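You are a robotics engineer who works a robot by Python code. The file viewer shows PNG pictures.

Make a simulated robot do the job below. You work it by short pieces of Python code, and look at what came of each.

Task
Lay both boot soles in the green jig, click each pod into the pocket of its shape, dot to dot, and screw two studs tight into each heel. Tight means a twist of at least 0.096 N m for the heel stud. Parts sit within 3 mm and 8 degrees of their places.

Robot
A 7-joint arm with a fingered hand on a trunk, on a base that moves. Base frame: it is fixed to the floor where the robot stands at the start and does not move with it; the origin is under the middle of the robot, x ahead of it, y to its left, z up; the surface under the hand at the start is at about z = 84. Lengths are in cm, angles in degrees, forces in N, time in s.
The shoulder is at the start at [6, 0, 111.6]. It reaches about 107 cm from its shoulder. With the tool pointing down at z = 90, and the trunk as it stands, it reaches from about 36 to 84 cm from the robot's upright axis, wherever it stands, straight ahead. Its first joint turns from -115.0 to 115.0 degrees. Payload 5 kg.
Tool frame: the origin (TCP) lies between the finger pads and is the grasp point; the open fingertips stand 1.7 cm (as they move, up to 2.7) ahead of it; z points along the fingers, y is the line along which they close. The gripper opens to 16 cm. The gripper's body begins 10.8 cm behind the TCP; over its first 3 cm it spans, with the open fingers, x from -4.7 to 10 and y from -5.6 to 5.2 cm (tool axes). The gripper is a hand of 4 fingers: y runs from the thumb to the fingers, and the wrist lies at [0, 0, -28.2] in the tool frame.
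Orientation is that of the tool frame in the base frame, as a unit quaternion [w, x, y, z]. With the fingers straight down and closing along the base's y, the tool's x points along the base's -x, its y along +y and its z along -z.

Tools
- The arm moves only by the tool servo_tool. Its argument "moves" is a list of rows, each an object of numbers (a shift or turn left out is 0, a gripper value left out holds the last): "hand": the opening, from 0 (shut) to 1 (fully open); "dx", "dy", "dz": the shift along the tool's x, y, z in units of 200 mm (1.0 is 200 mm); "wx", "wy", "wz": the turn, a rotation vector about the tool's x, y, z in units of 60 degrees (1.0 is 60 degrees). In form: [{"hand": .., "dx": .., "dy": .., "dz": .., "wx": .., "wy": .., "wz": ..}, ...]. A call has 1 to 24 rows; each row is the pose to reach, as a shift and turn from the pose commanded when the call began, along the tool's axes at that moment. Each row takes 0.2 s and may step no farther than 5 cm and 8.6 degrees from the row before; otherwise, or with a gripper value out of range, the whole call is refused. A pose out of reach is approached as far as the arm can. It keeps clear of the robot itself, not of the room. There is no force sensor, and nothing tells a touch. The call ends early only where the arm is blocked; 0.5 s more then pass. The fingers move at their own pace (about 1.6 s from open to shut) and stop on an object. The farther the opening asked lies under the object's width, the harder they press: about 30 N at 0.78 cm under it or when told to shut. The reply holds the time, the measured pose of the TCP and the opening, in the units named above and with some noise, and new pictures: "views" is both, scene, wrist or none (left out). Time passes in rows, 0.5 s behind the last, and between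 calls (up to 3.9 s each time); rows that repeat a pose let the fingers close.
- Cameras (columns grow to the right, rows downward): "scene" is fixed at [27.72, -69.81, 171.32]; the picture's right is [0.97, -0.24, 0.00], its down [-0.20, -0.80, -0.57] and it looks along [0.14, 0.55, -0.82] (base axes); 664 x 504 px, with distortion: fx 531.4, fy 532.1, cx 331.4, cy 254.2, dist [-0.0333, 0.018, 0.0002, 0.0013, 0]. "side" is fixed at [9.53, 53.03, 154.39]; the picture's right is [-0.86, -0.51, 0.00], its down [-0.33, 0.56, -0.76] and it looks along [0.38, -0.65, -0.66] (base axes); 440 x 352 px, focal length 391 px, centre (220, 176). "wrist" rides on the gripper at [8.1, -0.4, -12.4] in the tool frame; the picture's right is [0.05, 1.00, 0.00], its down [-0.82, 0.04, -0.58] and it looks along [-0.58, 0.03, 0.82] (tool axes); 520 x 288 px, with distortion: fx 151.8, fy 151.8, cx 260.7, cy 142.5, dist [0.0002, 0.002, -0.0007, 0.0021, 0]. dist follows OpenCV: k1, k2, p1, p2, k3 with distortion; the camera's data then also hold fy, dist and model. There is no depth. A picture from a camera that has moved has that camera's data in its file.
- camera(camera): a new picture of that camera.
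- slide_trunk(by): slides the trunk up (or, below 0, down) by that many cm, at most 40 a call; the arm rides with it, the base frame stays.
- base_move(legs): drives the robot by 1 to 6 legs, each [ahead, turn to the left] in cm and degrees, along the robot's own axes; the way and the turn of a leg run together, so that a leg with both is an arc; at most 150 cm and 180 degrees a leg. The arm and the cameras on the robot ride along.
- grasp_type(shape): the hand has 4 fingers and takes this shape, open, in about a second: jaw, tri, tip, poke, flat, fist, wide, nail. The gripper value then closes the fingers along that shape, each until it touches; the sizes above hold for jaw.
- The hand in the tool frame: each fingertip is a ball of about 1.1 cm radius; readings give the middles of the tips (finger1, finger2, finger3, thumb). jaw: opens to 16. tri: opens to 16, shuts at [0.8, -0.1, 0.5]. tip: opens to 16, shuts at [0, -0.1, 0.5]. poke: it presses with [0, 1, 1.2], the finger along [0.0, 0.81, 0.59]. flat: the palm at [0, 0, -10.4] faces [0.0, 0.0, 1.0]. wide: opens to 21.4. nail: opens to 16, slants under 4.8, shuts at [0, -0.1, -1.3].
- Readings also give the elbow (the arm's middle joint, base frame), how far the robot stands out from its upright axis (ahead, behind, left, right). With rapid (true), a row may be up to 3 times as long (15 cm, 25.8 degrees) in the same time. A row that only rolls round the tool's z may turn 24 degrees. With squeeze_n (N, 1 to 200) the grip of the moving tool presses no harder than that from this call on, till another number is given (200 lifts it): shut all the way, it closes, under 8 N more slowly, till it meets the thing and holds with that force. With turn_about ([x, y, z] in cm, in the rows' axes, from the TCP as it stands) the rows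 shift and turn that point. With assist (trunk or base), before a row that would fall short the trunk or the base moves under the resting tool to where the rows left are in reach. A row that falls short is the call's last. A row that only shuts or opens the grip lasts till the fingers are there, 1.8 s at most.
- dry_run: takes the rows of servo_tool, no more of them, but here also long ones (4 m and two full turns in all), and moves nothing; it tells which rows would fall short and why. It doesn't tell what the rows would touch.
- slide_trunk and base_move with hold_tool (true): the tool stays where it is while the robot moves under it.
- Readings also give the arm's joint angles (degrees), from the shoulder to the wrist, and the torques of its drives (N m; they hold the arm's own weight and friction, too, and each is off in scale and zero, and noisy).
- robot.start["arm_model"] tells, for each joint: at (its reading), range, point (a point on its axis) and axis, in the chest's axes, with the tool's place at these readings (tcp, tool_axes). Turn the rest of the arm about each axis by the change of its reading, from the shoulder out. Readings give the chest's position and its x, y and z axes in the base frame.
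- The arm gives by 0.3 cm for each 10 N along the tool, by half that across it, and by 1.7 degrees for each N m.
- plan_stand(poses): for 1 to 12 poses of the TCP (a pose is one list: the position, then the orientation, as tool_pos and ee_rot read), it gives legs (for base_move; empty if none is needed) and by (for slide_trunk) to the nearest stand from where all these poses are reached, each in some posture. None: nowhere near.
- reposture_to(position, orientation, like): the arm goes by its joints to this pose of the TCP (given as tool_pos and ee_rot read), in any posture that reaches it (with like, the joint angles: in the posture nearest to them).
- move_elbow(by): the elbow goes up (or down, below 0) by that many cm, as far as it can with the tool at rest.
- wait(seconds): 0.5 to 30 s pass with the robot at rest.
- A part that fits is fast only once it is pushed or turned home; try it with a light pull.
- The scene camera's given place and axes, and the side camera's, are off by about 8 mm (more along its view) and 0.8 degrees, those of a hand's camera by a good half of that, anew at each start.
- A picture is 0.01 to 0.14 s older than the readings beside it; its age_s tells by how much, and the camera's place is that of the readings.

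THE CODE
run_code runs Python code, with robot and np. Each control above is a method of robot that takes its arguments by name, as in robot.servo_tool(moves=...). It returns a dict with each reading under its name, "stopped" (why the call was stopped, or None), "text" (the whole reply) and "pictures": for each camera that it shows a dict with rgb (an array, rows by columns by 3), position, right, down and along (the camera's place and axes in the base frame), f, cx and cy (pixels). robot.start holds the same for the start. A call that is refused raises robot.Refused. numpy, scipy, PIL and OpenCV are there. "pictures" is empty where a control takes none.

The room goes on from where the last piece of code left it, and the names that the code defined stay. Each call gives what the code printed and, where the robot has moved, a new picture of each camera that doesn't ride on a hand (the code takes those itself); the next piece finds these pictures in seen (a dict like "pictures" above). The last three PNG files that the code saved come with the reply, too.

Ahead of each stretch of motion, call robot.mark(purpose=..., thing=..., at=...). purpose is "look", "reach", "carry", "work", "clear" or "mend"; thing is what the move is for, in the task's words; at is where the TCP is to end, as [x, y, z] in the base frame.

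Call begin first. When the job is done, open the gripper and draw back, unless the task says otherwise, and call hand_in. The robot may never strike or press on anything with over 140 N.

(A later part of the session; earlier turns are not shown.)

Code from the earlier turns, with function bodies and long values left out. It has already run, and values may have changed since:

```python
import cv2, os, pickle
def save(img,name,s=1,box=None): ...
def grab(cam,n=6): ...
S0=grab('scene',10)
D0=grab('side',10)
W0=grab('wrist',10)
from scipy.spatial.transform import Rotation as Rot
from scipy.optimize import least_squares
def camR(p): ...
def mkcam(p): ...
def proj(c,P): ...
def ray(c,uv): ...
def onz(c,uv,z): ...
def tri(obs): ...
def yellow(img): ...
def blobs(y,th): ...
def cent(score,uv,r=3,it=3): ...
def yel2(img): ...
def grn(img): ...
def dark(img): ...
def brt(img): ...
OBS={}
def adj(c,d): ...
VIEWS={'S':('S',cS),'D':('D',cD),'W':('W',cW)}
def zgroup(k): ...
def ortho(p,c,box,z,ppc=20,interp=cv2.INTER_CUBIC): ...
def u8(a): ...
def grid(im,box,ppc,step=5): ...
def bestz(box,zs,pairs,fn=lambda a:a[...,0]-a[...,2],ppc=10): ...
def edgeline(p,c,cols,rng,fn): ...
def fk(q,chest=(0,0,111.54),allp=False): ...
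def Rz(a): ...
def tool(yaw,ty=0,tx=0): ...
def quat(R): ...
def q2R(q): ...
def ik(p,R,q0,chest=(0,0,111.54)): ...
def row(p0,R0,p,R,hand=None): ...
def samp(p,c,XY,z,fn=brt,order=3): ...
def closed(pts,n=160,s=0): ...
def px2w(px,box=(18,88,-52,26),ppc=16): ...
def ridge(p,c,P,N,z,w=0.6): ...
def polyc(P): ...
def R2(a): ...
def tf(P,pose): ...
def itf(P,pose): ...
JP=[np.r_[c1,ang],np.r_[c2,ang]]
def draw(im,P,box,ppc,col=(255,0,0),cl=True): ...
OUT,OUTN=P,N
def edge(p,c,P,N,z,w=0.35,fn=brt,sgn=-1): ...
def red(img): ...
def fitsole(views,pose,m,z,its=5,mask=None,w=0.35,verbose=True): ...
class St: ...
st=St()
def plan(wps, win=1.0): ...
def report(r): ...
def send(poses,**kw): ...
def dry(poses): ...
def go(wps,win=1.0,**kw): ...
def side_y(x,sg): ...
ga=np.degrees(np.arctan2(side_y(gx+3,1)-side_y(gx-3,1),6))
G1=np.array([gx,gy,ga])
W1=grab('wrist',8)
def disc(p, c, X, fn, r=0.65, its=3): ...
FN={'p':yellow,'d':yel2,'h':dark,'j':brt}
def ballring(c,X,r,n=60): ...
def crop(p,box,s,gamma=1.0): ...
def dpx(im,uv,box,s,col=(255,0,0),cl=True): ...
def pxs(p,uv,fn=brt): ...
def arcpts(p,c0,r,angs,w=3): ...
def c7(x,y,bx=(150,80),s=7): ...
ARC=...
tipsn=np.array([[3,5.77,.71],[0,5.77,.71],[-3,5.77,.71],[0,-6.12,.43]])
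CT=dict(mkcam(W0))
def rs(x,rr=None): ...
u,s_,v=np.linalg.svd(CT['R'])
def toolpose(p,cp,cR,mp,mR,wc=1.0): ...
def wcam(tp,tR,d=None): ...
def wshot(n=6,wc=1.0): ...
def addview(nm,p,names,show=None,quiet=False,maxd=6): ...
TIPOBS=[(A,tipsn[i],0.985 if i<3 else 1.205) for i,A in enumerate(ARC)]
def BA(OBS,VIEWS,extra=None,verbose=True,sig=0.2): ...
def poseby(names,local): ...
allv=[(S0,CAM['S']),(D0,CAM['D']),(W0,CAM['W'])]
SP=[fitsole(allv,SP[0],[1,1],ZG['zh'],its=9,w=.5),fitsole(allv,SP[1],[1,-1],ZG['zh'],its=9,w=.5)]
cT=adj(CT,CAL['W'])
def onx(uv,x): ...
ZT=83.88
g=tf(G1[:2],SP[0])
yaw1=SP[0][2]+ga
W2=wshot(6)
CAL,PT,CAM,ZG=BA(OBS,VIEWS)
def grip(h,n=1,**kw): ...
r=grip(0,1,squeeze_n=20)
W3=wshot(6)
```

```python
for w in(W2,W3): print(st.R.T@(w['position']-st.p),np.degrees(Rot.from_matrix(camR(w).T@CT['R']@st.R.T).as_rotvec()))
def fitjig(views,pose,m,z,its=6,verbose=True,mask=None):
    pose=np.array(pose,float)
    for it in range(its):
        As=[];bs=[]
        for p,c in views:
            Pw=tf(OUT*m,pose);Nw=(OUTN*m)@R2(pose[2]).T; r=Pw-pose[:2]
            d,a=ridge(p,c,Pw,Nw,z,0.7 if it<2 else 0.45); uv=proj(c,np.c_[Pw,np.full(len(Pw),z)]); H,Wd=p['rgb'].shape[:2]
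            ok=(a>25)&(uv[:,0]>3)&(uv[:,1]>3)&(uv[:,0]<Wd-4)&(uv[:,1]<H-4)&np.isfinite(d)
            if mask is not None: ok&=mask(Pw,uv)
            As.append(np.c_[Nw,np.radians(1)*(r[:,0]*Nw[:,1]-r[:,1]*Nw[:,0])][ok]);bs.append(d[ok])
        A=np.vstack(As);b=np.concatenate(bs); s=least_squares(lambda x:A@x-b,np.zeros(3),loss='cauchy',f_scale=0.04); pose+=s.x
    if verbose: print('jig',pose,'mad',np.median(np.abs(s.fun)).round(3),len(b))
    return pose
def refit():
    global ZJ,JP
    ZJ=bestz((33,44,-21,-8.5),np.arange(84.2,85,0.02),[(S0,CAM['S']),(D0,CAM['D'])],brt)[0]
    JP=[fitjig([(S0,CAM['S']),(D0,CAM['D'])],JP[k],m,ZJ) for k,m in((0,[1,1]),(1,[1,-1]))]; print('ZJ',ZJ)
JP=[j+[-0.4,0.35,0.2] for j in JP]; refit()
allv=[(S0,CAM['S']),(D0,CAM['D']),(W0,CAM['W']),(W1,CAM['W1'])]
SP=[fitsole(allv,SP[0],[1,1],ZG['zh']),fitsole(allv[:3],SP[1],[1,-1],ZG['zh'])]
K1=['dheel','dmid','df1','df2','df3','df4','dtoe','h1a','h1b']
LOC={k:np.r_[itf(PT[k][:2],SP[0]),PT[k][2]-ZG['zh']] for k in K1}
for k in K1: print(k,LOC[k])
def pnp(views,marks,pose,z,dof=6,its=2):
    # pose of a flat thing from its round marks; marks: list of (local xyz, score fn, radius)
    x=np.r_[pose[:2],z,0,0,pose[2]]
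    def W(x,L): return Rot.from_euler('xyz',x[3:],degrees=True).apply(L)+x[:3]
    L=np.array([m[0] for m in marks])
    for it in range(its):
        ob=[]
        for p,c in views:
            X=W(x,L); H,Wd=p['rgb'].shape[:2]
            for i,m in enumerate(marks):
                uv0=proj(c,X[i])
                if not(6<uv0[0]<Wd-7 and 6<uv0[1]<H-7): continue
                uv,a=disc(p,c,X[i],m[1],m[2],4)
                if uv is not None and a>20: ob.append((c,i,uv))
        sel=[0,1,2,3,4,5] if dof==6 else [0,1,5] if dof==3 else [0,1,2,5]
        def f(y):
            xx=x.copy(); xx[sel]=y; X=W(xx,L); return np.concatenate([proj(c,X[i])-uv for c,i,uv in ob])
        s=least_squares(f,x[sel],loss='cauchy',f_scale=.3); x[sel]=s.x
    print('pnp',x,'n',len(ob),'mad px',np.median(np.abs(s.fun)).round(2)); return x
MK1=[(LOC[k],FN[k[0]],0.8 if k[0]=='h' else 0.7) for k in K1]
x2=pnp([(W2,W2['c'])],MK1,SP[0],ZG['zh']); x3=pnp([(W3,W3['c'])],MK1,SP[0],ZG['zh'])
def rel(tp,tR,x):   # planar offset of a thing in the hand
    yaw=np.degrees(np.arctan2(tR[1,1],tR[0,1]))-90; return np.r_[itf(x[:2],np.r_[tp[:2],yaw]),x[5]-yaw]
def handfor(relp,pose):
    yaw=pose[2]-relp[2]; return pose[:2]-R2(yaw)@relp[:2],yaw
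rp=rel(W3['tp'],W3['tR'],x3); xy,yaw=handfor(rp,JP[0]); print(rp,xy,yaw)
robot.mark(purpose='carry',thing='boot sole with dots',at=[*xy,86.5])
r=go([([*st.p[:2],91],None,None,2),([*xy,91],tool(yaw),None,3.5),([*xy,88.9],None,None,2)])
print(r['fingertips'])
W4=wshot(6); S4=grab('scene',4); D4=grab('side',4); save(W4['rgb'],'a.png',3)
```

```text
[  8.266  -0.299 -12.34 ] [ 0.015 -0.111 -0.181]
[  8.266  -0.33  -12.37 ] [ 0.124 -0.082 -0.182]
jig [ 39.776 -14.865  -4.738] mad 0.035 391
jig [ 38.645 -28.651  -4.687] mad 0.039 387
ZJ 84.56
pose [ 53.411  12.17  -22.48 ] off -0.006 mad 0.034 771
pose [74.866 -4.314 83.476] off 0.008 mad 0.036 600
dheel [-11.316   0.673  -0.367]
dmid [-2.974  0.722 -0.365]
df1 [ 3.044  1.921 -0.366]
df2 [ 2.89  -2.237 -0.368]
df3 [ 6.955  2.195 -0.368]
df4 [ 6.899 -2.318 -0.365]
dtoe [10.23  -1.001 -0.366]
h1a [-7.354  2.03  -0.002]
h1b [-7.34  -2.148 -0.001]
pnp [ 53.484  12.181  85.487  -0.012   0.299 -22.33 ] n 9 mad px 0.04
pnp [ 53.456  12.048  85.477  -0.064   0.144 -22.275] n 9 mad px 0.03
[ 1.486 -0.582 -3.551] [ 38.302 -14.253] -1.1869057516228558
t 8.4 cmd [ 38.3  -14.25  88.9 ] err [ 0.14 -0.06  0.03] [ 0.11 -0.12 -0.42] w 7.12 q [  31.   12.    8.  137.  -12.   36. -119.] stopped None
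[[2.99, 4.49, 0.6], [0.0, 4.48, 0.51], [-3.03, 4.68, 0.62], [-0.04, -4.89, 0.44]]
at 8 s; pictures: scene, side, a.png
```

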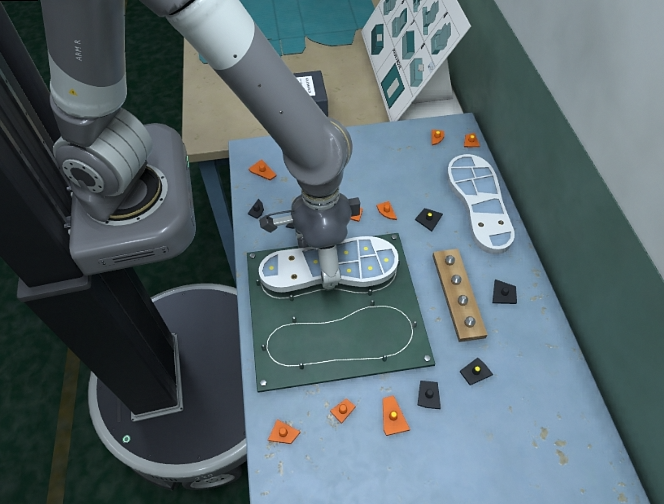

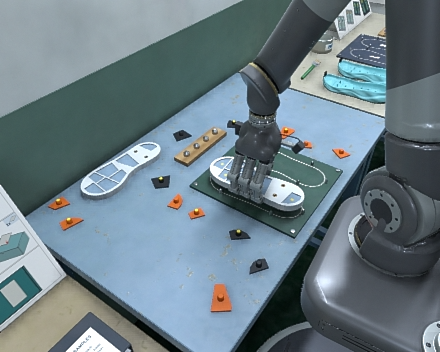

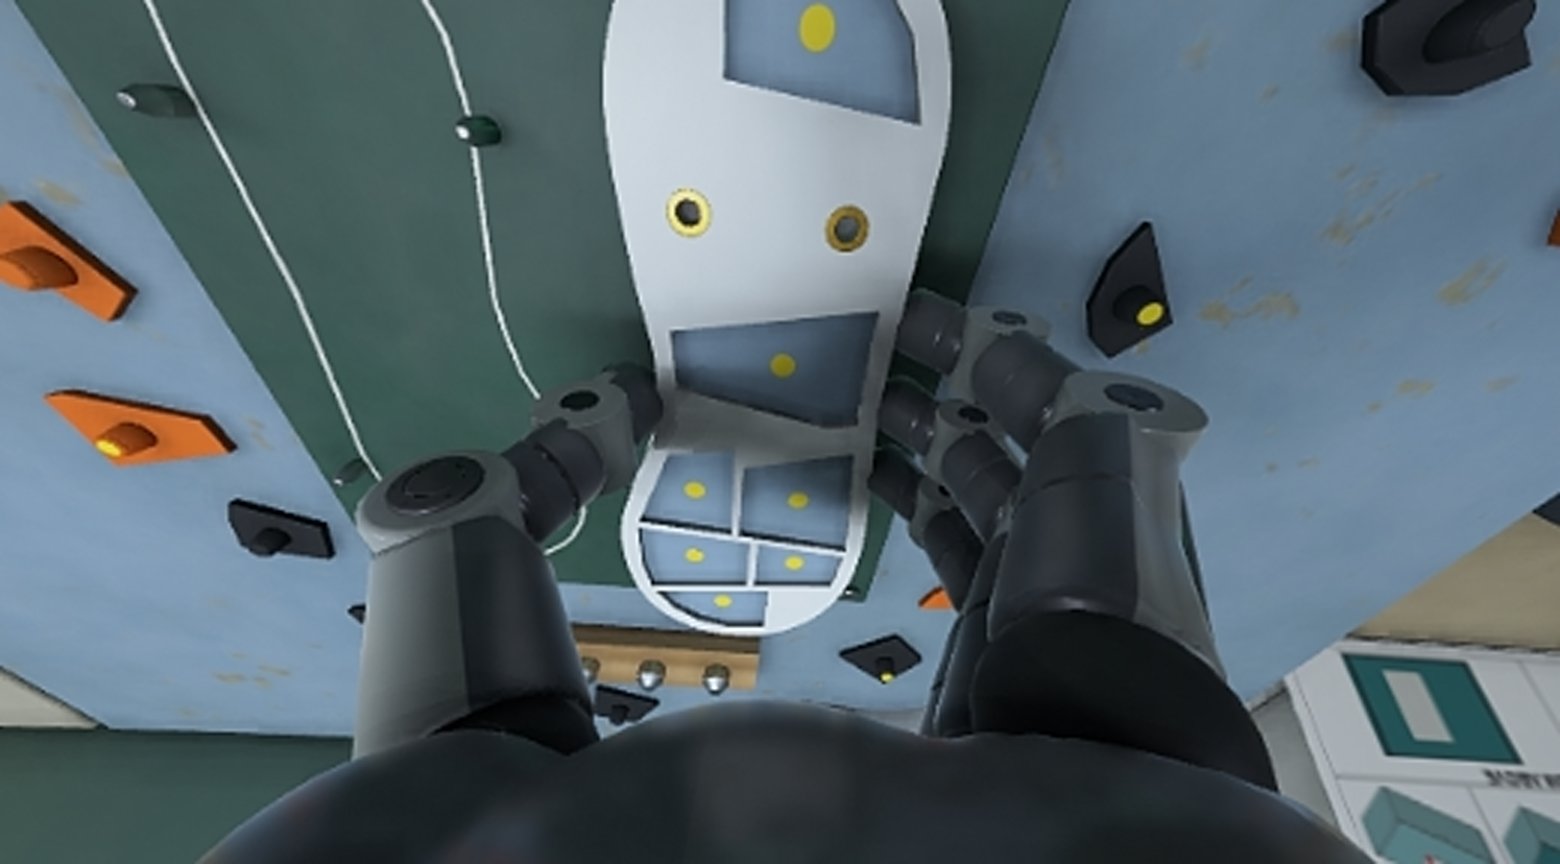

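```python
addview('W4',W4,['pE','pG','pD'])
CAL,PT,CAM,ZG=BA(OBS,VIEWS); refit()
z4=ZG['zh']+3.1
xw=pnp([(W4,CAM['W4'])],MK1,JP[0],z4)
xs=pnp([(S4,CAM['S']),(D4,CAM['D'])],MK1,JP[0],z4)
fitsole([(S4,CAM['S']),(D4,CAM['D'])],xs[[0,1,5]],[1,1],xs[2])
fitjig([(W4,CAM['W4'])],JP[1],[1,-1],ZJ,mask=lambda P,uv:(uv[:,1]<130))
print(JP[0],'rel',rel(W4['tp'],W4['tR'],xw),W4['tp'])
```

```text
pE [0.6 0.6]; pG [-0.5  0.7]; pD [0.2 0.2]; 
S [ 0.297 -0.411  0.548 -0.052 -1.136 -0.182]
D [ 0.55   0.393  0.356 -0.052 -0.225  0.177]
W [ 0.487  0.188 -0.328  0.359 -0.431  0.196]
sdW [0.041 0.042 0.095 0.091 0.101 0.113] {'zd': 85.174, 'zh': 85.542, 'zj': 84.829, 'zp': 85.373} sdX [0.145 0.152 0.119]
pw [[ 0.005  0.002 -0.011  0.019 -0.072 -0.001]
 [ 0.035  0.058  0.069  0.015  0.003 -0.041]
 [-0.029 -0.031 -0.09  -0.    -0.011  0.047]
 [-0.008 -0.022  0.019 -0.008  0.038  0.026]]
S 0.10 j4; D 0.24 j3; W 0.07 j3; W1 0.10 j2; W2 0.07 h1b; W4 0.05 pD
jig [ 39.829 -14.82   -4.794] mad 0.038 392
jig [ 38.72  -28.575  -4.68 ] mad 0.04 387
ZJ 84.64
pnp [ 39.894 -14.856  88.598  -0.112   0.597  -4.4  ] n 9 mad px 0.06
pnp [ 39.857 -14.864  88.626  -0.217   0.402  -4.5  ] n 14 mad px 0.04
pose [ 39.853 -14.875  -4.621] off -0.013 mad 0.057 311
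jig [ 38.833 -28.513  -4.537] mad 0.023 78
[ 39.829 -14.82   -4.794] rel [ 1.554 -0.543 -2.931] [ 38.354 -14.274  88.912]
at 8 s; pictures: none, as the robot has not moved
```

```python
yaw=yaw-0.25; xy=st.p[:2]+[-0.03,0.055]
robot.mark(purpose='carry',thing='boot sole with dots',at=[*xy,86.55])
r=go([([*xy,88.2],tool(yaw),None,1.2),([*xy,86.55],None,None,0.8)])
W5=wshot(4); x5=pnp([(W5,W5['c'])],MK1,JP[0],ZJ+1.7); print(rel(W5['tp'],W5['tR'],x5),x5[2]-W5['tp'][2])
save(W5['rgb'],'a.png',3)
```

```text
t 9.6 cmd [ 38.27 -14.2   86.55] err [ 0.12 -0.03  0.08] [ 0.11 -0.23 -0.17] w 7.12 q [  31.   15.    7.  138.  -12.   31. -117.] stopped None
pnp [ 39.863 -14.825  86.319  -0.083   0.223  -4.478] n 9 mad px 0.05
[ 1.556 -0.551 -2.957] -0.2705083326176805
at 10 s; pictures: scene, side, a.png
```

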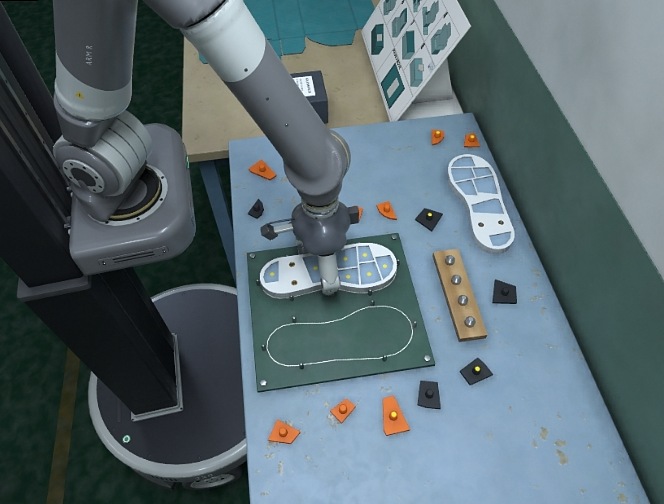

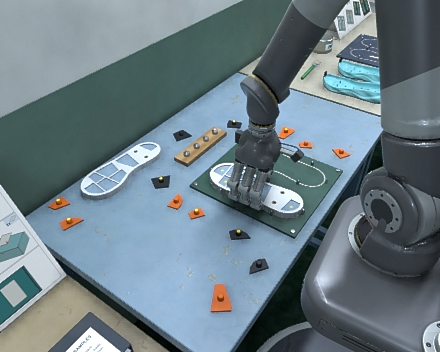

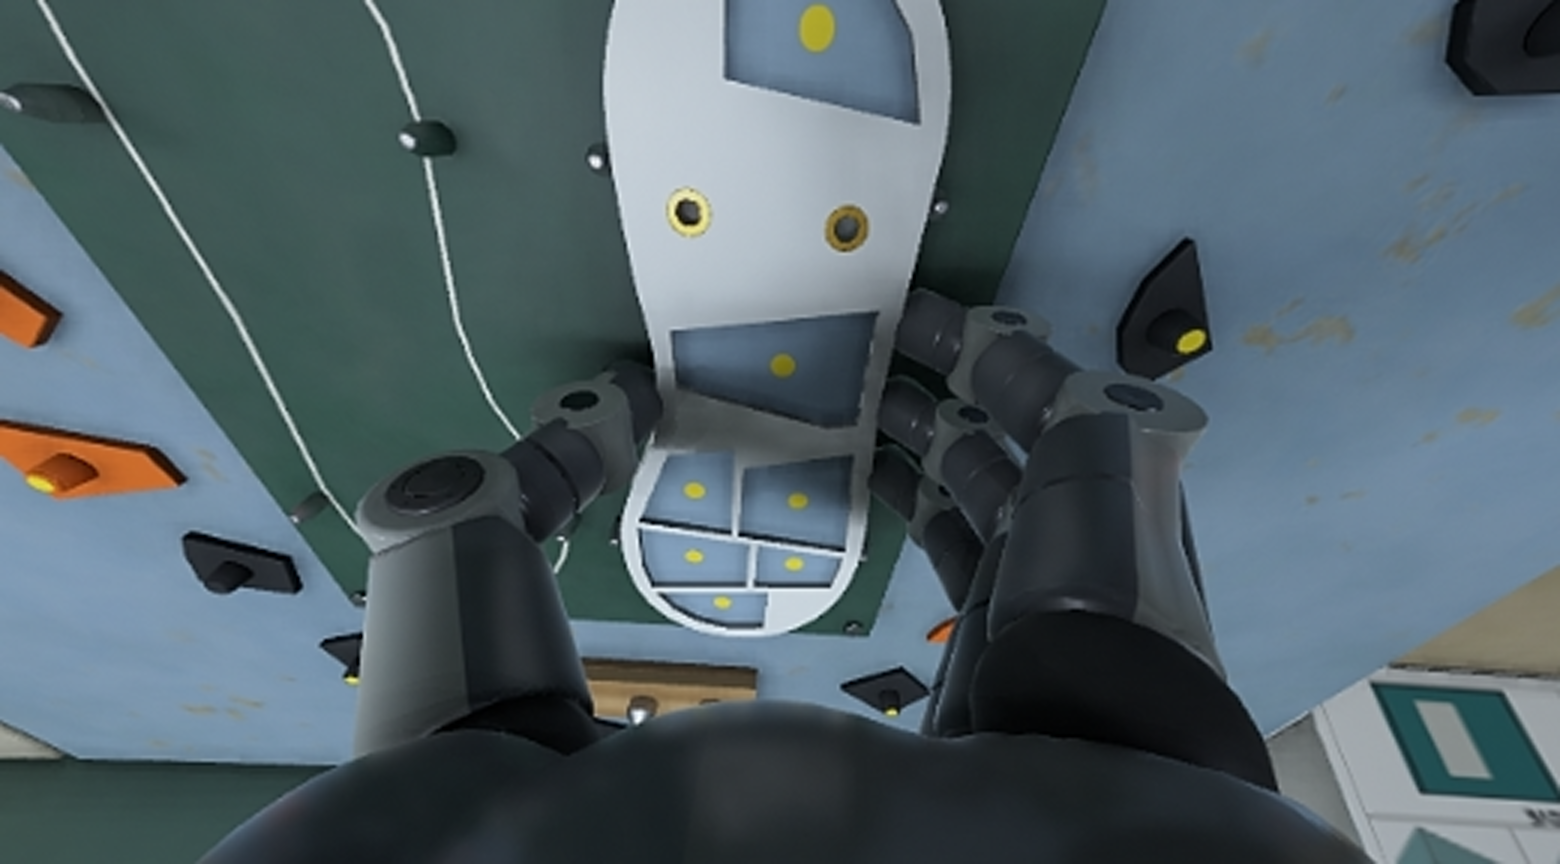

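```python
L=[edgeline(S0,CAM['S'],range(510,660,5),lambda u:(u-495)*282/169,brt),edgeline(D0,CAM['D'],range(5,110,5),lambda u:117-u*117/245,brt)]
for y in(-30,-6,0,13):
    A=np.array([[l[0][0],l[0][2]] for l in L]); b=np.array([l[1]-l[0][1]*y for l in L]); print(y,np.linalg.solve(A,b))
allv=[(S0,CAM['S']),(D0,CAM['D']),(W0,CAM['W'])]
SP[1]=fitsole(allv,SP[1],[1,-1],ZG['zh'])
g=tf([-1.3,-0.39],SP[1]); yaw2=SP[1][2]-2.5-180; ey=R2(yaw2)@[0,1]; g2=g-2.1*ey; print(g,g2,yaw2)
robot.mark(purpose='clear',thing='boot sole with dots',at=[*st.p[:2],92])
r=grip(0.6,1)
robot.mark(purpose='reach',thing='plain boot sole',at=[*g2,85.8])
r=go([([*st.p[:2],91.5],None,None,2.2),([*(g2-[0.6,0]),95],tool(yaw2),0.78),([*(g2-[0.6,0]),93],None,None,2)])
print(r['fingertips'],r['stands out'])
W6=wshot(6); S6=grab('scene',6); D6=grab('side',6); save(W6['rgb'],'a.png',3)
```

```text
-30 [ 80.932 109.657]
-6 [ 82.861 109.633]
0 [ 83.343 109.627]
13 [ 84.388 109.614]
pose [74.815 -4.282 83.49 ] off -0.003 mad 0.039 600
[75.056 -5.618] [72.981 -5.289] -99.00987305914425
t 11.1 cmd [ 38.27 -14.2   86.55] err [ 0.14 -0.05  0.04] [ 0.23 -0.23 -0.17] w 10.36 q [  31.   15.    7.  138.  -12.   32. -117.] stopped None
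tips [[2.95, 6.36, 0.56], [-0.05, 6.42, 0.59], [-3.05, 6.23, 0.66], [-0.06, -6.0, 0.42]]
t 14.9 cmd [72.38 -5.29 93.  ] err [ 0.06  0.02 -0.01] [-0.24  0.1   0.  ] w 12.42 q [  0.  45.  -7.  73. -15.  73. -19.] stopped None
[[3.01, 7.28, 0.59], [-0.01, 7.18, 0.7], [-2.91, 7.27, 0.67], [-0.03, -7.52, 0.42]] [82.2, 30.2, 34.5, 34.5]
at 15 s; pictures: scene, side, a.png
```

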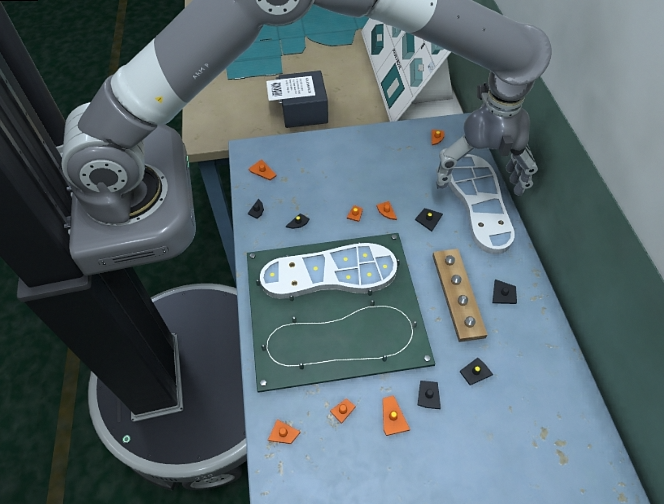

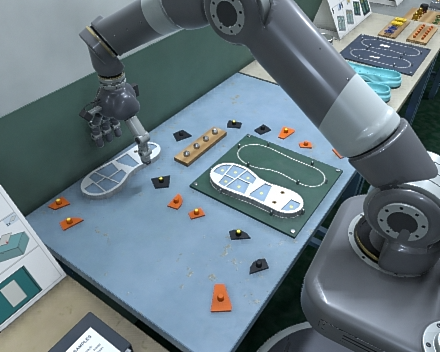

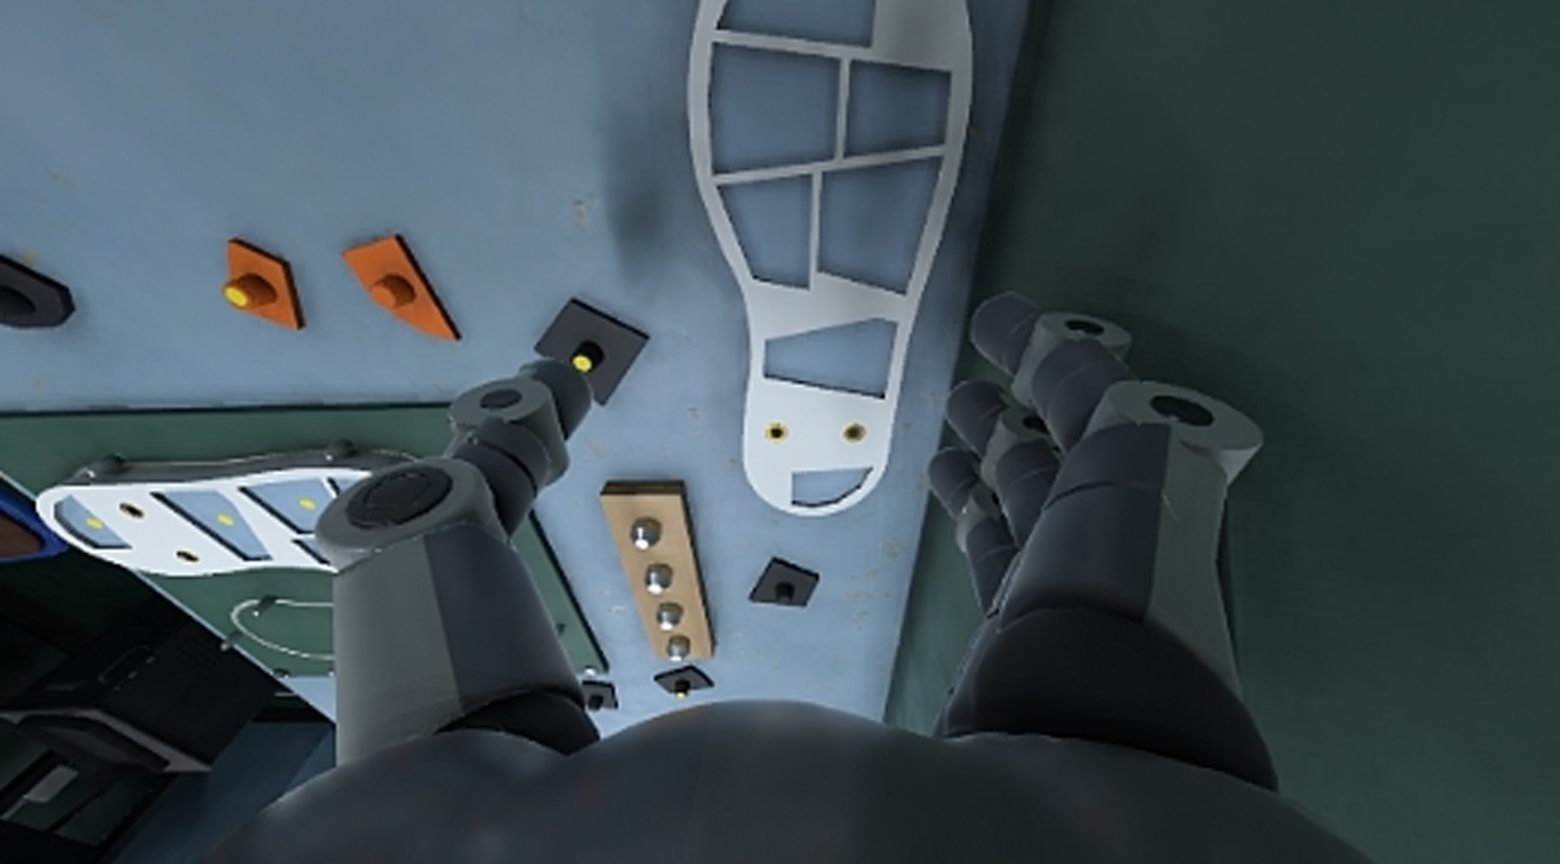

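```python
addview('W6',W6,['pC','pD','pF','h2a','h2b'])
CAL,PT,CAM,ZG=BA(OBS,VIEWS); refit()
allv=[(S0,CAM['S']),(D0,CAM['D']),(W0,CAM['W']),(W6,CAM['W6'])]
fitsole(allv[3:],SP[1],[1,-1],ZG['zh']); SP[1]=fitsole(allv,SP[1],[1,-1],ZG['zh'])
L=[edgeline(S0,CAM['S'],range(510,660,5),lambda u:(u-495)*282/169,brt),edgeline(D0,CAM['D'],range(5,110,5),lambda u:117-u*117/245,brt)]
def wallx(y): return np.linalg.solve(np.array([[l[0][0],l[0][2]] for l in L]),np.array([l[1]-l[0][1]*y for l in L]))[0]
cT=adj(CT,CAL['W'])
for nm,uv,x in(('f1 PIP',(1182/3,409/3),4.2),('f1 PIP outer',(1263/3,437/3),4.2),('f1 DIP',(1084/3,327/3),4.1),('f1 DIP outer',(1131/3,338/3),4.1)): print(nm,onx(uv,x))
print('table edge',onz(CAM['W6'],np.array([(1027/3,30/3),(985/3,220/3),(910/3,590/3)]),ZG['zh']-1.66),wallx(0))
dense=tf(closed(OUT,2000)[0]*[1,-1],SP[1])
g=tf([-1.3,-0.39],SP[1])
for dy in(-2.5,-3.5):
  for sh in(1.9,2.1):
    yw=SP[1][2]+dy-180; c=g-sh*(R2(yw)@[0,1]); T=tool(yw)
    tp=np.array([[3,7.25,0],[0,7.25,0],[-3,7.25,0]])@T.T; kn=np.array([[4.2,8.75,0],[-4.2,8.75,0]])@T.T
    print(dy,sh,c,'tip gaps',[round(np.linalg.norm(dense-(c+t[:2]),axis=1).min()-1.05,2) for t in tp],'wall gaps',[round(wallx(c[1]+k[1])-c[0]-k[0],2) for k in kn])
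x1=pnp([(S6,CAM['S']),(D6,CAM['D'])],MK1,JP[0],ZJ+1.7)
save(crop(S6,(420,90,560,230),7,.7),'a.png')
```

```text
pC [-0.5  0.9]; pD [-0.5  0.7]; pF [-0.3  0.1]; h2a [-0.4  0.3]; h2b [-0.4  0.3]; 
S [ 0.172 -0.429  0.557 -0.05  -1.096 -0.156]
D [ 0.564  0.361  0.329 -0.063 -0.206  0.203]
W [ 0.478  0.174 -0.38   0.347 -0.428  0.247]
sdW [0.041 0.039 0.078 0.077 0.094 0.101] {'zd': 85.219, 'zh': 85.581, 'zj': 84.874, 'zp': 85.418} sdX [0.128 0.142 0.109]
pw [[ 0.001 -0.003 -0.012  0.033 -0.081 -0.01 ]
 [ 0.024  0.065  0.067  0.022 -0.013 -0.054]
 [-0.036 -0.023 -0.095  0.001 -0.029  0.035]
 [-0.003 -0.025  0.012  0.003  0.038  0.014]
 [ 0.008 -0.02  -0.001 -0.014  0.033  0.05 ]]
S 0.10 j4; D 0.24 j3; W 0.07 j3; W1 0.10 j2; W2 0.06 h1b; W4 0.04 pD; W6 0.06 pF
jig [ 39.79  -14.812  -4.816] mad 0.039 394
jig [ 38.669 -28.559  -4.705] mad 0.038 386
ZJ 84.68
pose [74.771 -4.242 83.461] off -0.004 mad 0.028 165
pose [74.763 -4.286 83.449] off -0.007 mad 0.039 765
f1 PIP [ 4.2    7.307 -5.962]
f1 PIP outer [ 4.2    8.056 -6.754]
f1 DIP [ 4.1    7.78  -1.971]
f1 DIP outer [ 4.1    8.593 -2.561]
table edge [[ 82.751   4.145  83.921]
 [ 82.17   -2.161  83.921]
 [ 80.135 -28.73   83.921]] 83.26902875014345
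-2.5 1.9 [73.126 -5.323] tip gaps [np.float64(0.29), np.float64(0.52), np.float64(0.41)] wall gaps [np.float64(0.63), np.float64(1.28)]
-2.5 2.1 [72.928 -5.292] tip gaps [np.float64(0.09), np.float64(0.32), np.float64(0.21)] wall gaps [np.float64(0.84), np.float64(1.48)]
-3.5 1.9 [73.131 -5.29 ] tip gaps [np.float64(0.35), np.float64(0.53), np.float64(0.36)] wall gaps [np.float64(0.57), np.float64(1.37)]
-3.5 2.1 [72.934 -5.255] tip gaps [np.float64(0.15), np.float64(0.33), np.float64(0.16)] wall gaps [np.float64(0.77), np.float64(1.57)]
pnp [ 39.719 -14.839  86.428  -0.319  -0.02   -4.591] n 18 mad px 0.04
at 15 s; pictures: a.png
```

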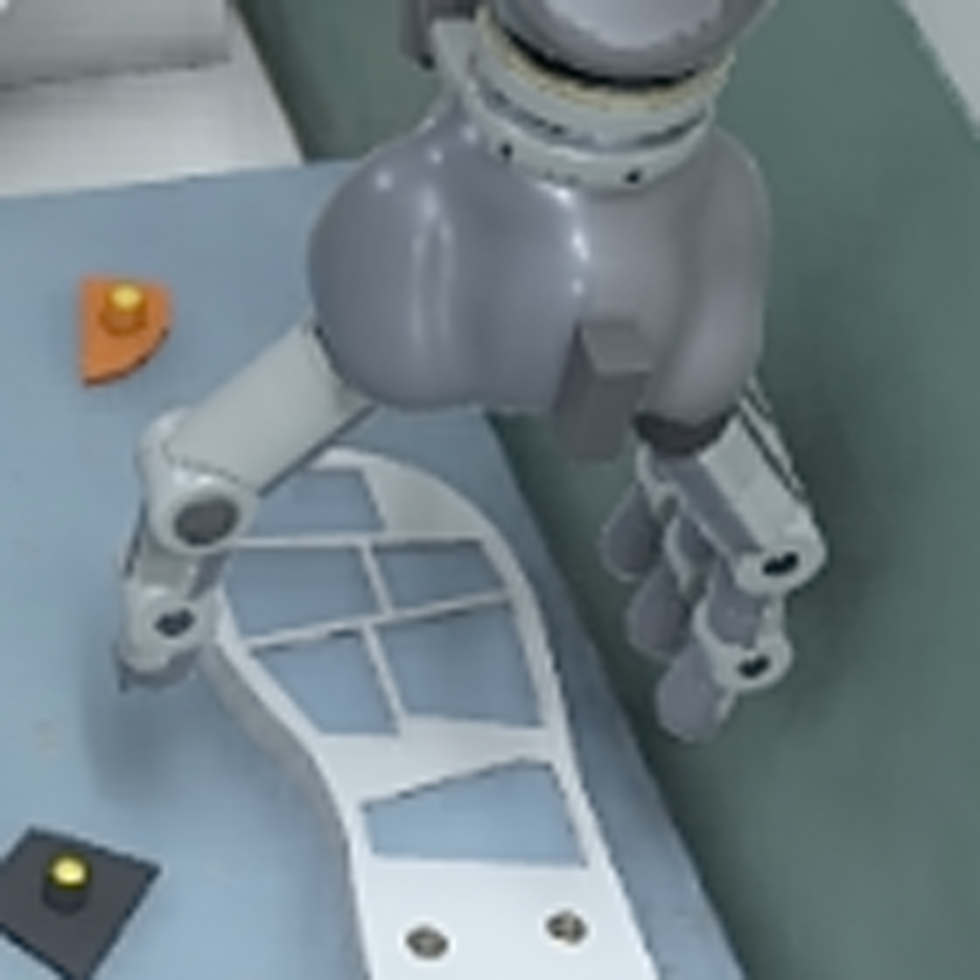

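```python
ZT=83.92
g2=np.array([73.03,-5.31])
robot.mark(purpose='reach',thing='plain boot sole',at=[*g2,85.85])
r=go([([*g2,89.5],None,None,2.2),([*g2,85.85],None,None,1.2)])
print(r['fingertips'],r['stands out'])
W7=wshot(4); save(W7['rgb'],'a.png',3)
assert np.abs(st.mp-st.p).max()<0.25
r=grip(0,1,squeeze_n=20)
W8=wshot(6); save(W8['rgb'],'b.png',3)
```

```text
t 16.4 cmd [73.03 -5.31 85.85] err [ 0.12 -0.05  0.25] [-0.15  0.17  0.25] w 12.43 q [  1.  51.  -6.  73. -12.  66. -17.] stopped None
[[3.01, 7.28, 0.59], [-0.01, 7.18, 0.7], [-2.91, 7.27, 0.67], [-0.03, -7.52, 0.42]] [82.9, 30.2, 34.5, 34.5]
t 19.9 cmd [73.03 -5.31 85.85] err [ 0.09 -0.08  0.04] [-0.01 -0.16  0.09] w 7.31 q [  1.  51.  -6.  73. -12.  65. -17.] stopped None
tips [[2.97, 5.73, 0.63], [-0.08, 4.37, 0.72], [-2.99, 4.04, 0.61], [-0.01, -5.04, 0.37]]
at 20 s; pictures: scene, side, a.png, b.png
```

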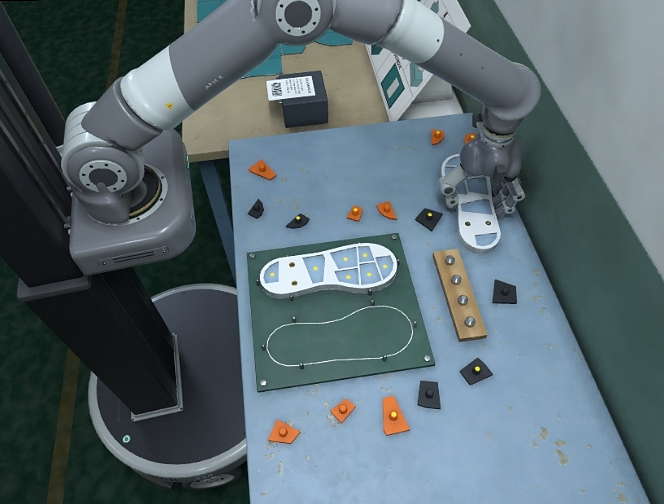

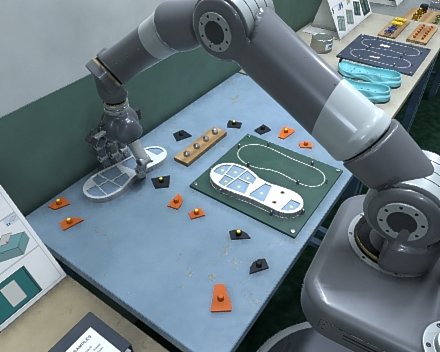

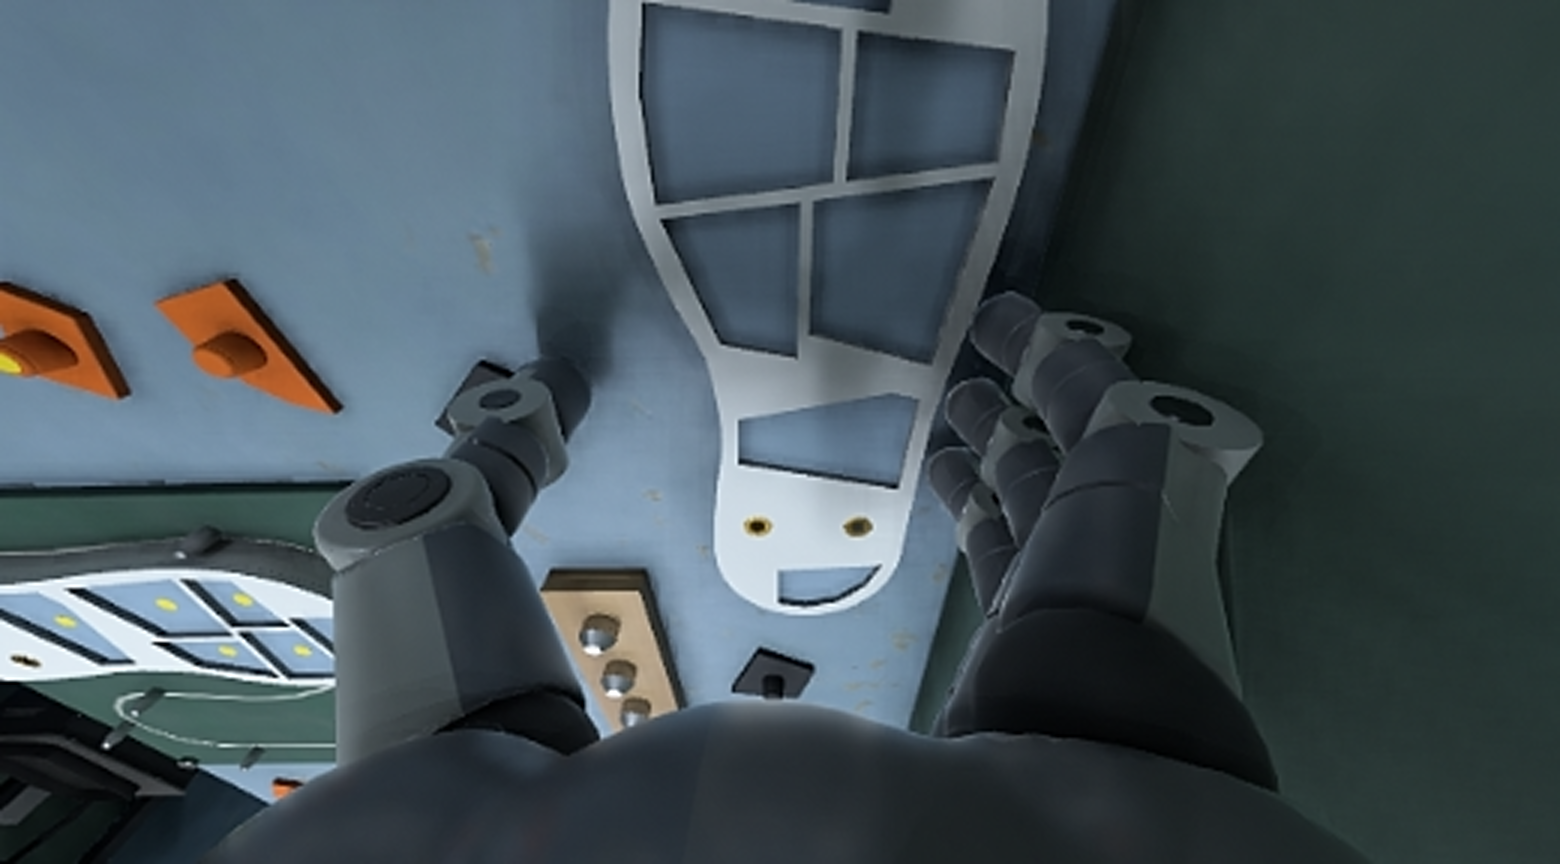

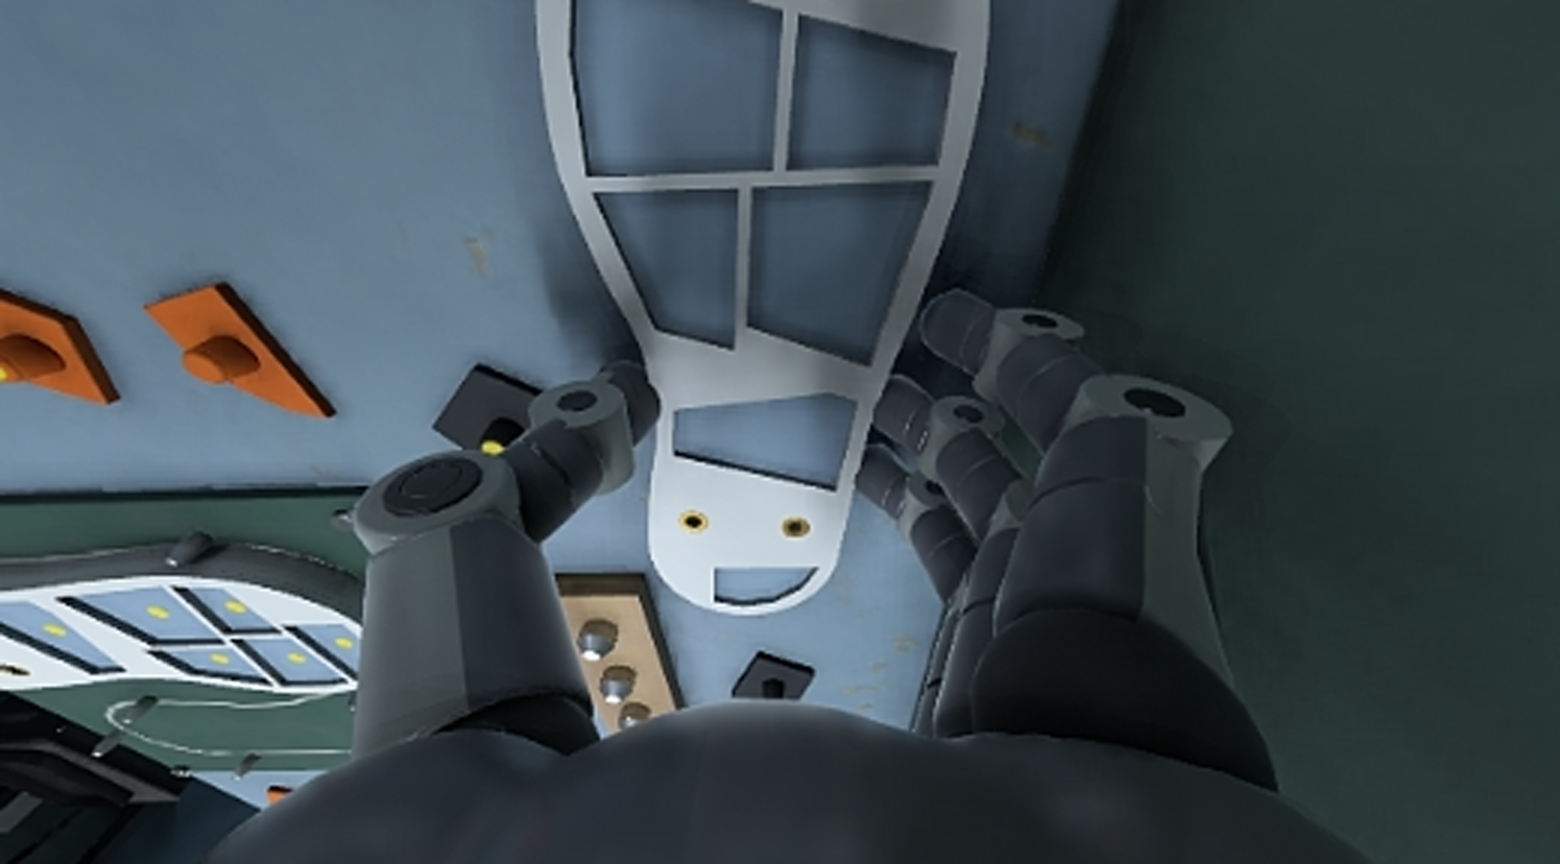

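```python
def lortho(p,c,pose,m,z,box,ppc,Rm=None):
    x0,x1,y0,y1=box
    xs=x0+(np.arange(int(round((x1-x0)*ppc)))+.5)/ppc; ys=y1-(np.arange(int(round((y1-y0)*ppc)))+.5)/ppc
    G=np.stack(np.meshgrid(xs,ys),-1)*m; Pw=tf(G,pose); uv=proj(c,np.concatenate([Pw,np.full(Pw.shape[:2]+(1,),z)],-1)).astype(np.float32)
    return cv2.remap(p['img'],uv[...,0],uv[...,1],cv2.INTER_CUBIC)
allv=[(S0,CAM['S']),(D0,CAM['D']),(W0,CAM['W']),(W1,CAM['W1']),(W2,CAM['W2'])]
SP[0]=fitsole(allv,SP[0],[1,1],ZG['zh'])
LOC={k:np.r_[itf(PT[k][:2],SP[0]),PT[k][2]-ZG['zh']] for k in K1}; MK1=[(LOC[k],FN[k[0]],0.8 if k[0]=='h' else 0.7) for k in K1]
sb=(-14.5,13.5,-6,5.5)
a=lortho(W1,CAM['W1'],SP[0],[1,1],ZG['zh'],sb,50); b=lortho(W6,CAM['W6'],SP[1],[1,-1],ZG['zh'],sb,50)
save(np.vstack([grid(a*1.1,sb,50,1),grid(b*1.4,sb,50,1)]),'a.png')
```

```text
pose [ 53.346  12.167 -22.48 ] off -0.019 mad 0.033 938
at 20 s; pictures: a.png
```

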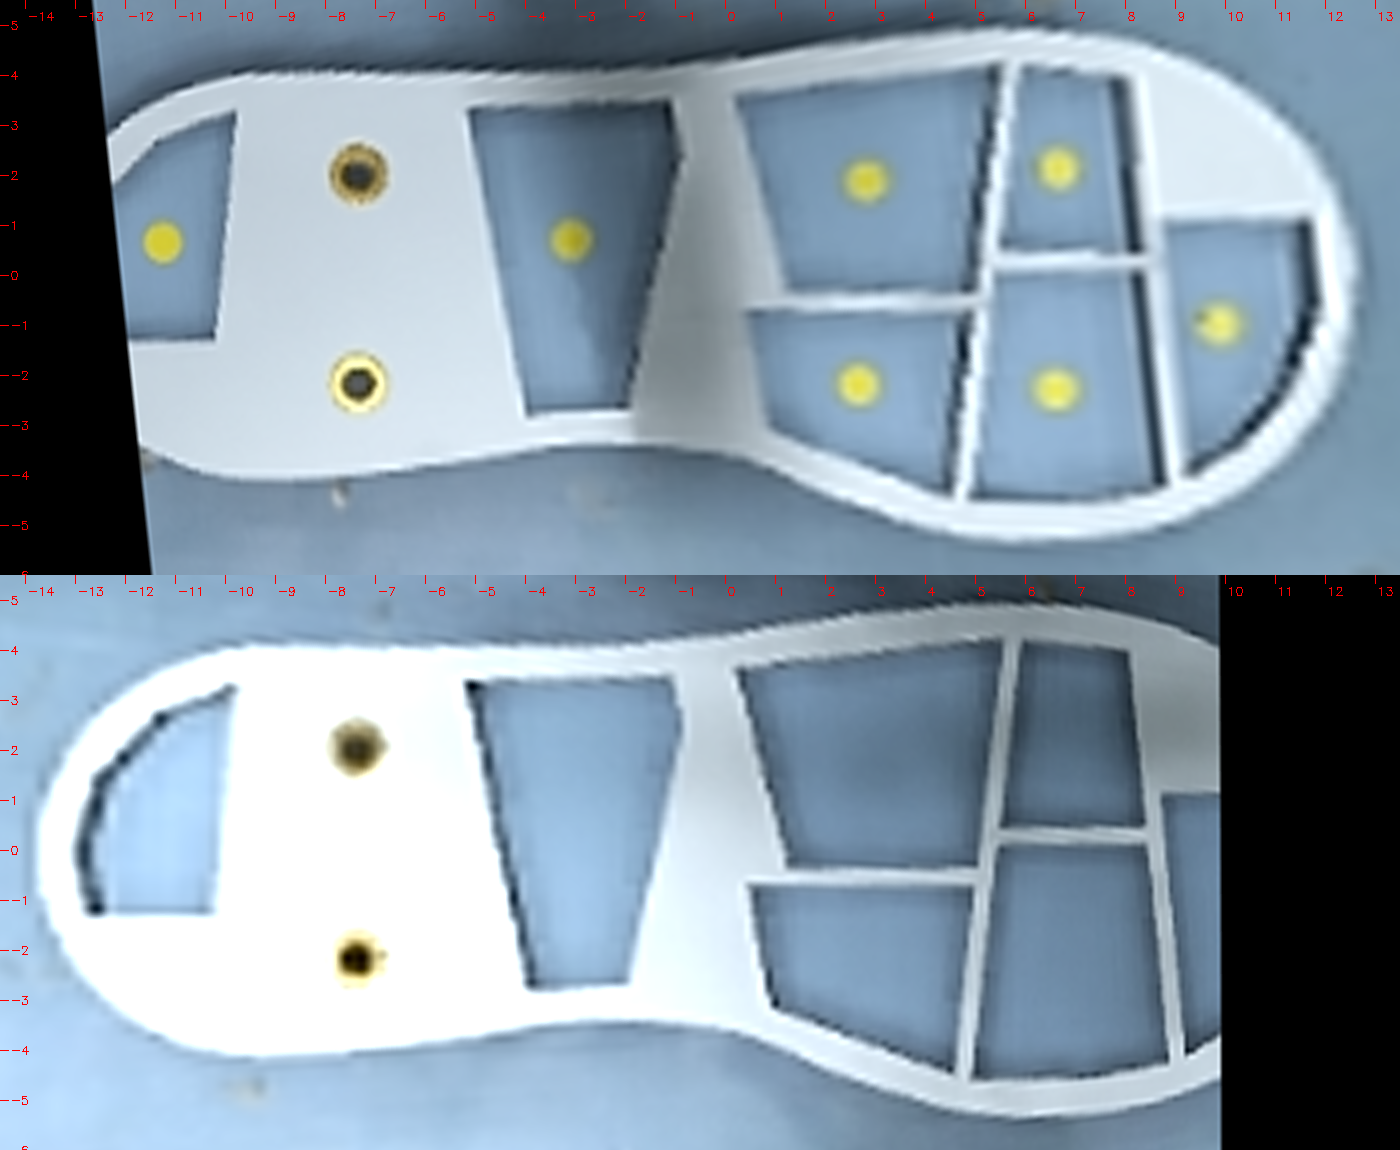

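```python
def lp(l): a=np.array(l,float); return np.c_[-14.5+a[:,0]/50,5.5-a[:,1]/50]
POCK={'heel':lp([(237,110),(217,340),(85,338),(76,275),(92,200),(157,140)]),
'mid':lp([(466,107),(673,99),(684,150),(629,409),(526,416)]),
'f1':lp([(734,94),(1003,65),(978,293),(786,293)]),
'f2':lp([(747,310),(975,310),(953,497),(770,431)]),
'f3':lp([(1020,65),(1130,76),(1146,253),(998,253)]),
'f4':lp([(997,270),(1148,270),(1170,485),(1075,503),(971,503)]),
'toe':lp([(1162,219),(1315,215),(1322,290),(1300,375),(1245,440),(1187,478)])}
def esamp(V,step=0.2,marg=0.2):
    P=[];N=[];I=[];T=[]; A=np.sign(np.sum(V[:,0]*np.roll(V[:,1],-1)-V[:,1]*np.roll(V[:,0],-1)))
    for i in range(len(V)):
        a,b=V[i],V[(i+1)%len(V)]; l=np.linalg.norm(b-a); t=(b-a)/l; n=np.array([t[1],-t[0]])*A
        for s in np.linspace(marg,l-marg,max(2,int((l-2*marg)/step)+1)): P.append(a+t*s);N.append(n);I.append(i);T.append(s/l)
    return np.array(P),np.array(N),np.array(I),np.array(T)
def inimg(p,uv,b=3): H,Wd=p['rgb'].shape[:2]; return (uv[...,0]>b)&(uv[...,1]>b)&(uv[...,0]<Wd-1-b)&(uv[...,1]<H-1-b)
W7['c']=adj(W7['c0'],CAL['W'])
SV=[(W1,CAM['W1'],SP[0],[1,1]),(W2,CAM['W2'],SP[0],[1,1]),(W6,CAM['W6'],SP[1],[1,-1]),(W0,CAM['W'],SP[0],[1,1]),(W0,CAM['W'],SP[1],[1,-1]),(S0,CAM['S'],SP[0],[1,1]),(S0,CAM['S'],SP[1],[1,-1]),(S6,CAM['S'],x1[[0,1,5]],[1,1]),(D0,CAM['D'],SP[0],[1,1])]
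for k in POCK:
    V=POCK[k].copy()
    for it in range(4):
        P,N,I,T=esamp(V); rows=[];bs=[]
        for j,(p,c,pose,m) in enumerate(SV):
            z=ZG['zh'] if j!=7 else x1[2]
            Pw=tf(P*m,pose);Nw=(N*m)@R2(pose[2]).T; d,a=edge(p,c,Pw,Nw,z,0.22,red,+1); X=np.c_[Pw,np.full(len(P),z)]; uv=proj(c,X)
            res_=np.linalg.norm(proj(c,X+np.c_[Nw*.1,np.zeros(len(P))])-uv,axis=1)
            ok=inimg(p,uv)&(a>0.3*np.median(a)); w=np.clip(res_,0,1.2)**2
            A=np.zeros((len(P),2*len(V)))
            for q in range(len(P)):
                i=I[q]; i2=(i+1)%len(V); A[q,2*i:2*i+2]=N[q]*(1-T[q]); A[q,2*i2:2*i2+2]=N[q]*T[q]
            rows.append((A*w[:,None])[ok]); bs.append((d*w)[ok])
        A=np.vstack(rows+[np.eye(2*len(V))*0.2]); b=np.concatenate(bs+[np.zeros(2*len(V))])
        s=least_squares(lambda x:A@x-b,np.zeros(2*len(V)),loss='cauchy',f_scale=0.04); V+=s.x.reshape(-1,2)
    POCK[k]=V; print(k,polyc(V)[0],LOC['d'+k][:2],round(polyc(V)[1],2),V.round(2).tolist())
EP=[esamp(V,0.3,0.3) for V in POCK.values()]
EPT=np.vstack([e[0] for e in EP]+[OUT]); EPN=np.vstack([-e[1] for e in EP]+[OUTN])   # normals point from white to not white
def W6d(x,L): return Rot.from_euler('xyz',x[3:],degrees=True).apply(L)+x[:3]
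def track(views,x,m,dof=6,ws=(0.6,0.4,0.3,0.22,0.2,0.2),verbose=True,near=None):
    x=np.array(x,float); L=np.c_[EPT*m,np.zeros(len(EPT))]; Nl=np.c_[EPN*m,np.zeros(len(EPT))]
    sel={6:[0,1,2,3,4,5],3:[0,1,5],4:[0,1,2,5]}[dof]
    if near is not None: k=np.linalg.norm(EPT-near[:2],axis=1)<near[2]; L=L[k];Nl=Nl[k]
    for w in ws:
        ob=[]
        for p,c in views:
            t=np.arange(-w,w+.001,0.02); X=W6d(x,(L[:,None]+t[None,:,None]*Nl[:,None]).reshape(-1,3)).reshape(len(L),-1,3); uv=proj(c,X)
            v=pxs(p,uv,red); g=-np.gradient(v,axis=1); pk=g.max(1); wt=np.clip(g-.6*pk[:,None],0,None)+1e-12; d=(wt*t).sum(1)/wt.sum(1)
            ok=inimg(p,uv[:,len(t)//2])&(v[:,:len(t)//2].max(1)-v[:,len(t)//2:].min(1)>20)&(v.max(1)>75)&((X[:,0]-c['C'])@c['R'][2]>2)
            u=proj(c,W6d(x,L+d[:,None]*Nl)); tg=proj(c,W6d(x,L+d[:,None]*Nl+0.05*np.cross(Nl,[0,0,1])))-u; n=np.c_[tg[:,1],-tg[:,0]]; n/=np.linalg.norm(n,axis=1)[:,None]
            ob.append((c,L[ok],u[ok],n[ok]))
        def f(y):
            xx=x.copy(); xx[sel]=y; return np.concatenate([((proj(c,W6d(xx,l))-u)*n).sum(1) for c,l,u,n in ob])
        s=least_squares(f,x[sel],loss='cauchy',f_scale=.25); x[sel]=s.x
    if verbose: print('track',x,'mad',np.median(np.abs(s.fun)).round(2),len(s.fun))
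    return x
def showsole(p,c,x,m,name,s=3,bx=None,gamma=.8):
    bx=bx or (0,0,p['rgb'].shape[1],p['rgb'].shape[0]); im=crop(p,bx,s,gamma)
    for V in list(POCK.values())+[OUT]: dpx(im,proj(c,W6d(x,np.c_[V*m,np.zeros(len(V))])),bx,s)
    if name: save(im,name)
    return im
hh=[onz(W8['c'],np.array(u)/3-.33,ZG['zh'])[:2] for u in((693,521),(795,527))]
th=np.degrees(np.arctan2(*(hh[0]-hh[1])[::-1]))-90; c0=np.mean(hh,0)-R2(th)@[-7.36,0.07]; print(c0,th)
x8=track([(W8,W8['c'])],[*c0,ZG['zh'],0,0,th],[1,-1],3); x8=track([(W8,W8['c'])],x8,[1,-1],6,(.2,.2))
showsole(W8,W8['c'],x8,[1,-1],'a.png')
print(rel(W8['tp'],W8['tR'],x8))
```

```text
heel [-11.288   0.675] [-11.281   0.675] 10.86 [[-9.77, 3.34], [-10.2, -1.32], [-12.75, -1.35], [-13.01, 0.0], [-12.6, 1.46], [-11.34, 2.73]]
mid [-2.964  0.709] [-2.959  0.721] 20.19 [[-5.2, 3.36], [-1.08, 3.49], [-0.84, 2.48], [-1.95, -2.68], [-3.97, -2.83]]
f1 [3.053 1.917] [3.049 1.915] 19.88 [[0.19, 3.64], [5.58, 4.25], [5.04, -0.38], [1.26, -0.38]]
f2 [ 2.891 -2.233] [ 2.893 -2.234] 12.87 [[0.44, -0.7], [5.0, -0.69], [4.58, -4.5], [0.88, -3.14]]
f3 [6.962 2.186] [6.953 2.187] 9.37 [[5.91, 4.23], [8.08, 3.99], [8.43, 0.44], [5.49, 0.46]]
f4 [ 6.905 -2.305] [ 6.895 -2.317] 16.29 [[5.42, 0.12], [8.45, 0.12], [8.89, -4.26], [7.3, -4.58], [4.92, -4.59]]
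toe [10.22  -1.001] [10.221 -1.004] 12.25 [[8.7, 1.15], [11.69, 1.12], [11.91, -0.57], [11.45, -2.13], [10.52, -3.28], [9.21, -4.16]]
[72.71  -3.718] 78.85572962028525
track [72.764 -3.741 85.581  0.     0.    78.496] mad 0.15 408
track [72.761 -3.741 85.583 -0.221 -0.036 78.494] mad 0.15 408
[ -1.559  -0.539 177.459]
at 20 s; pictures: a.png
```

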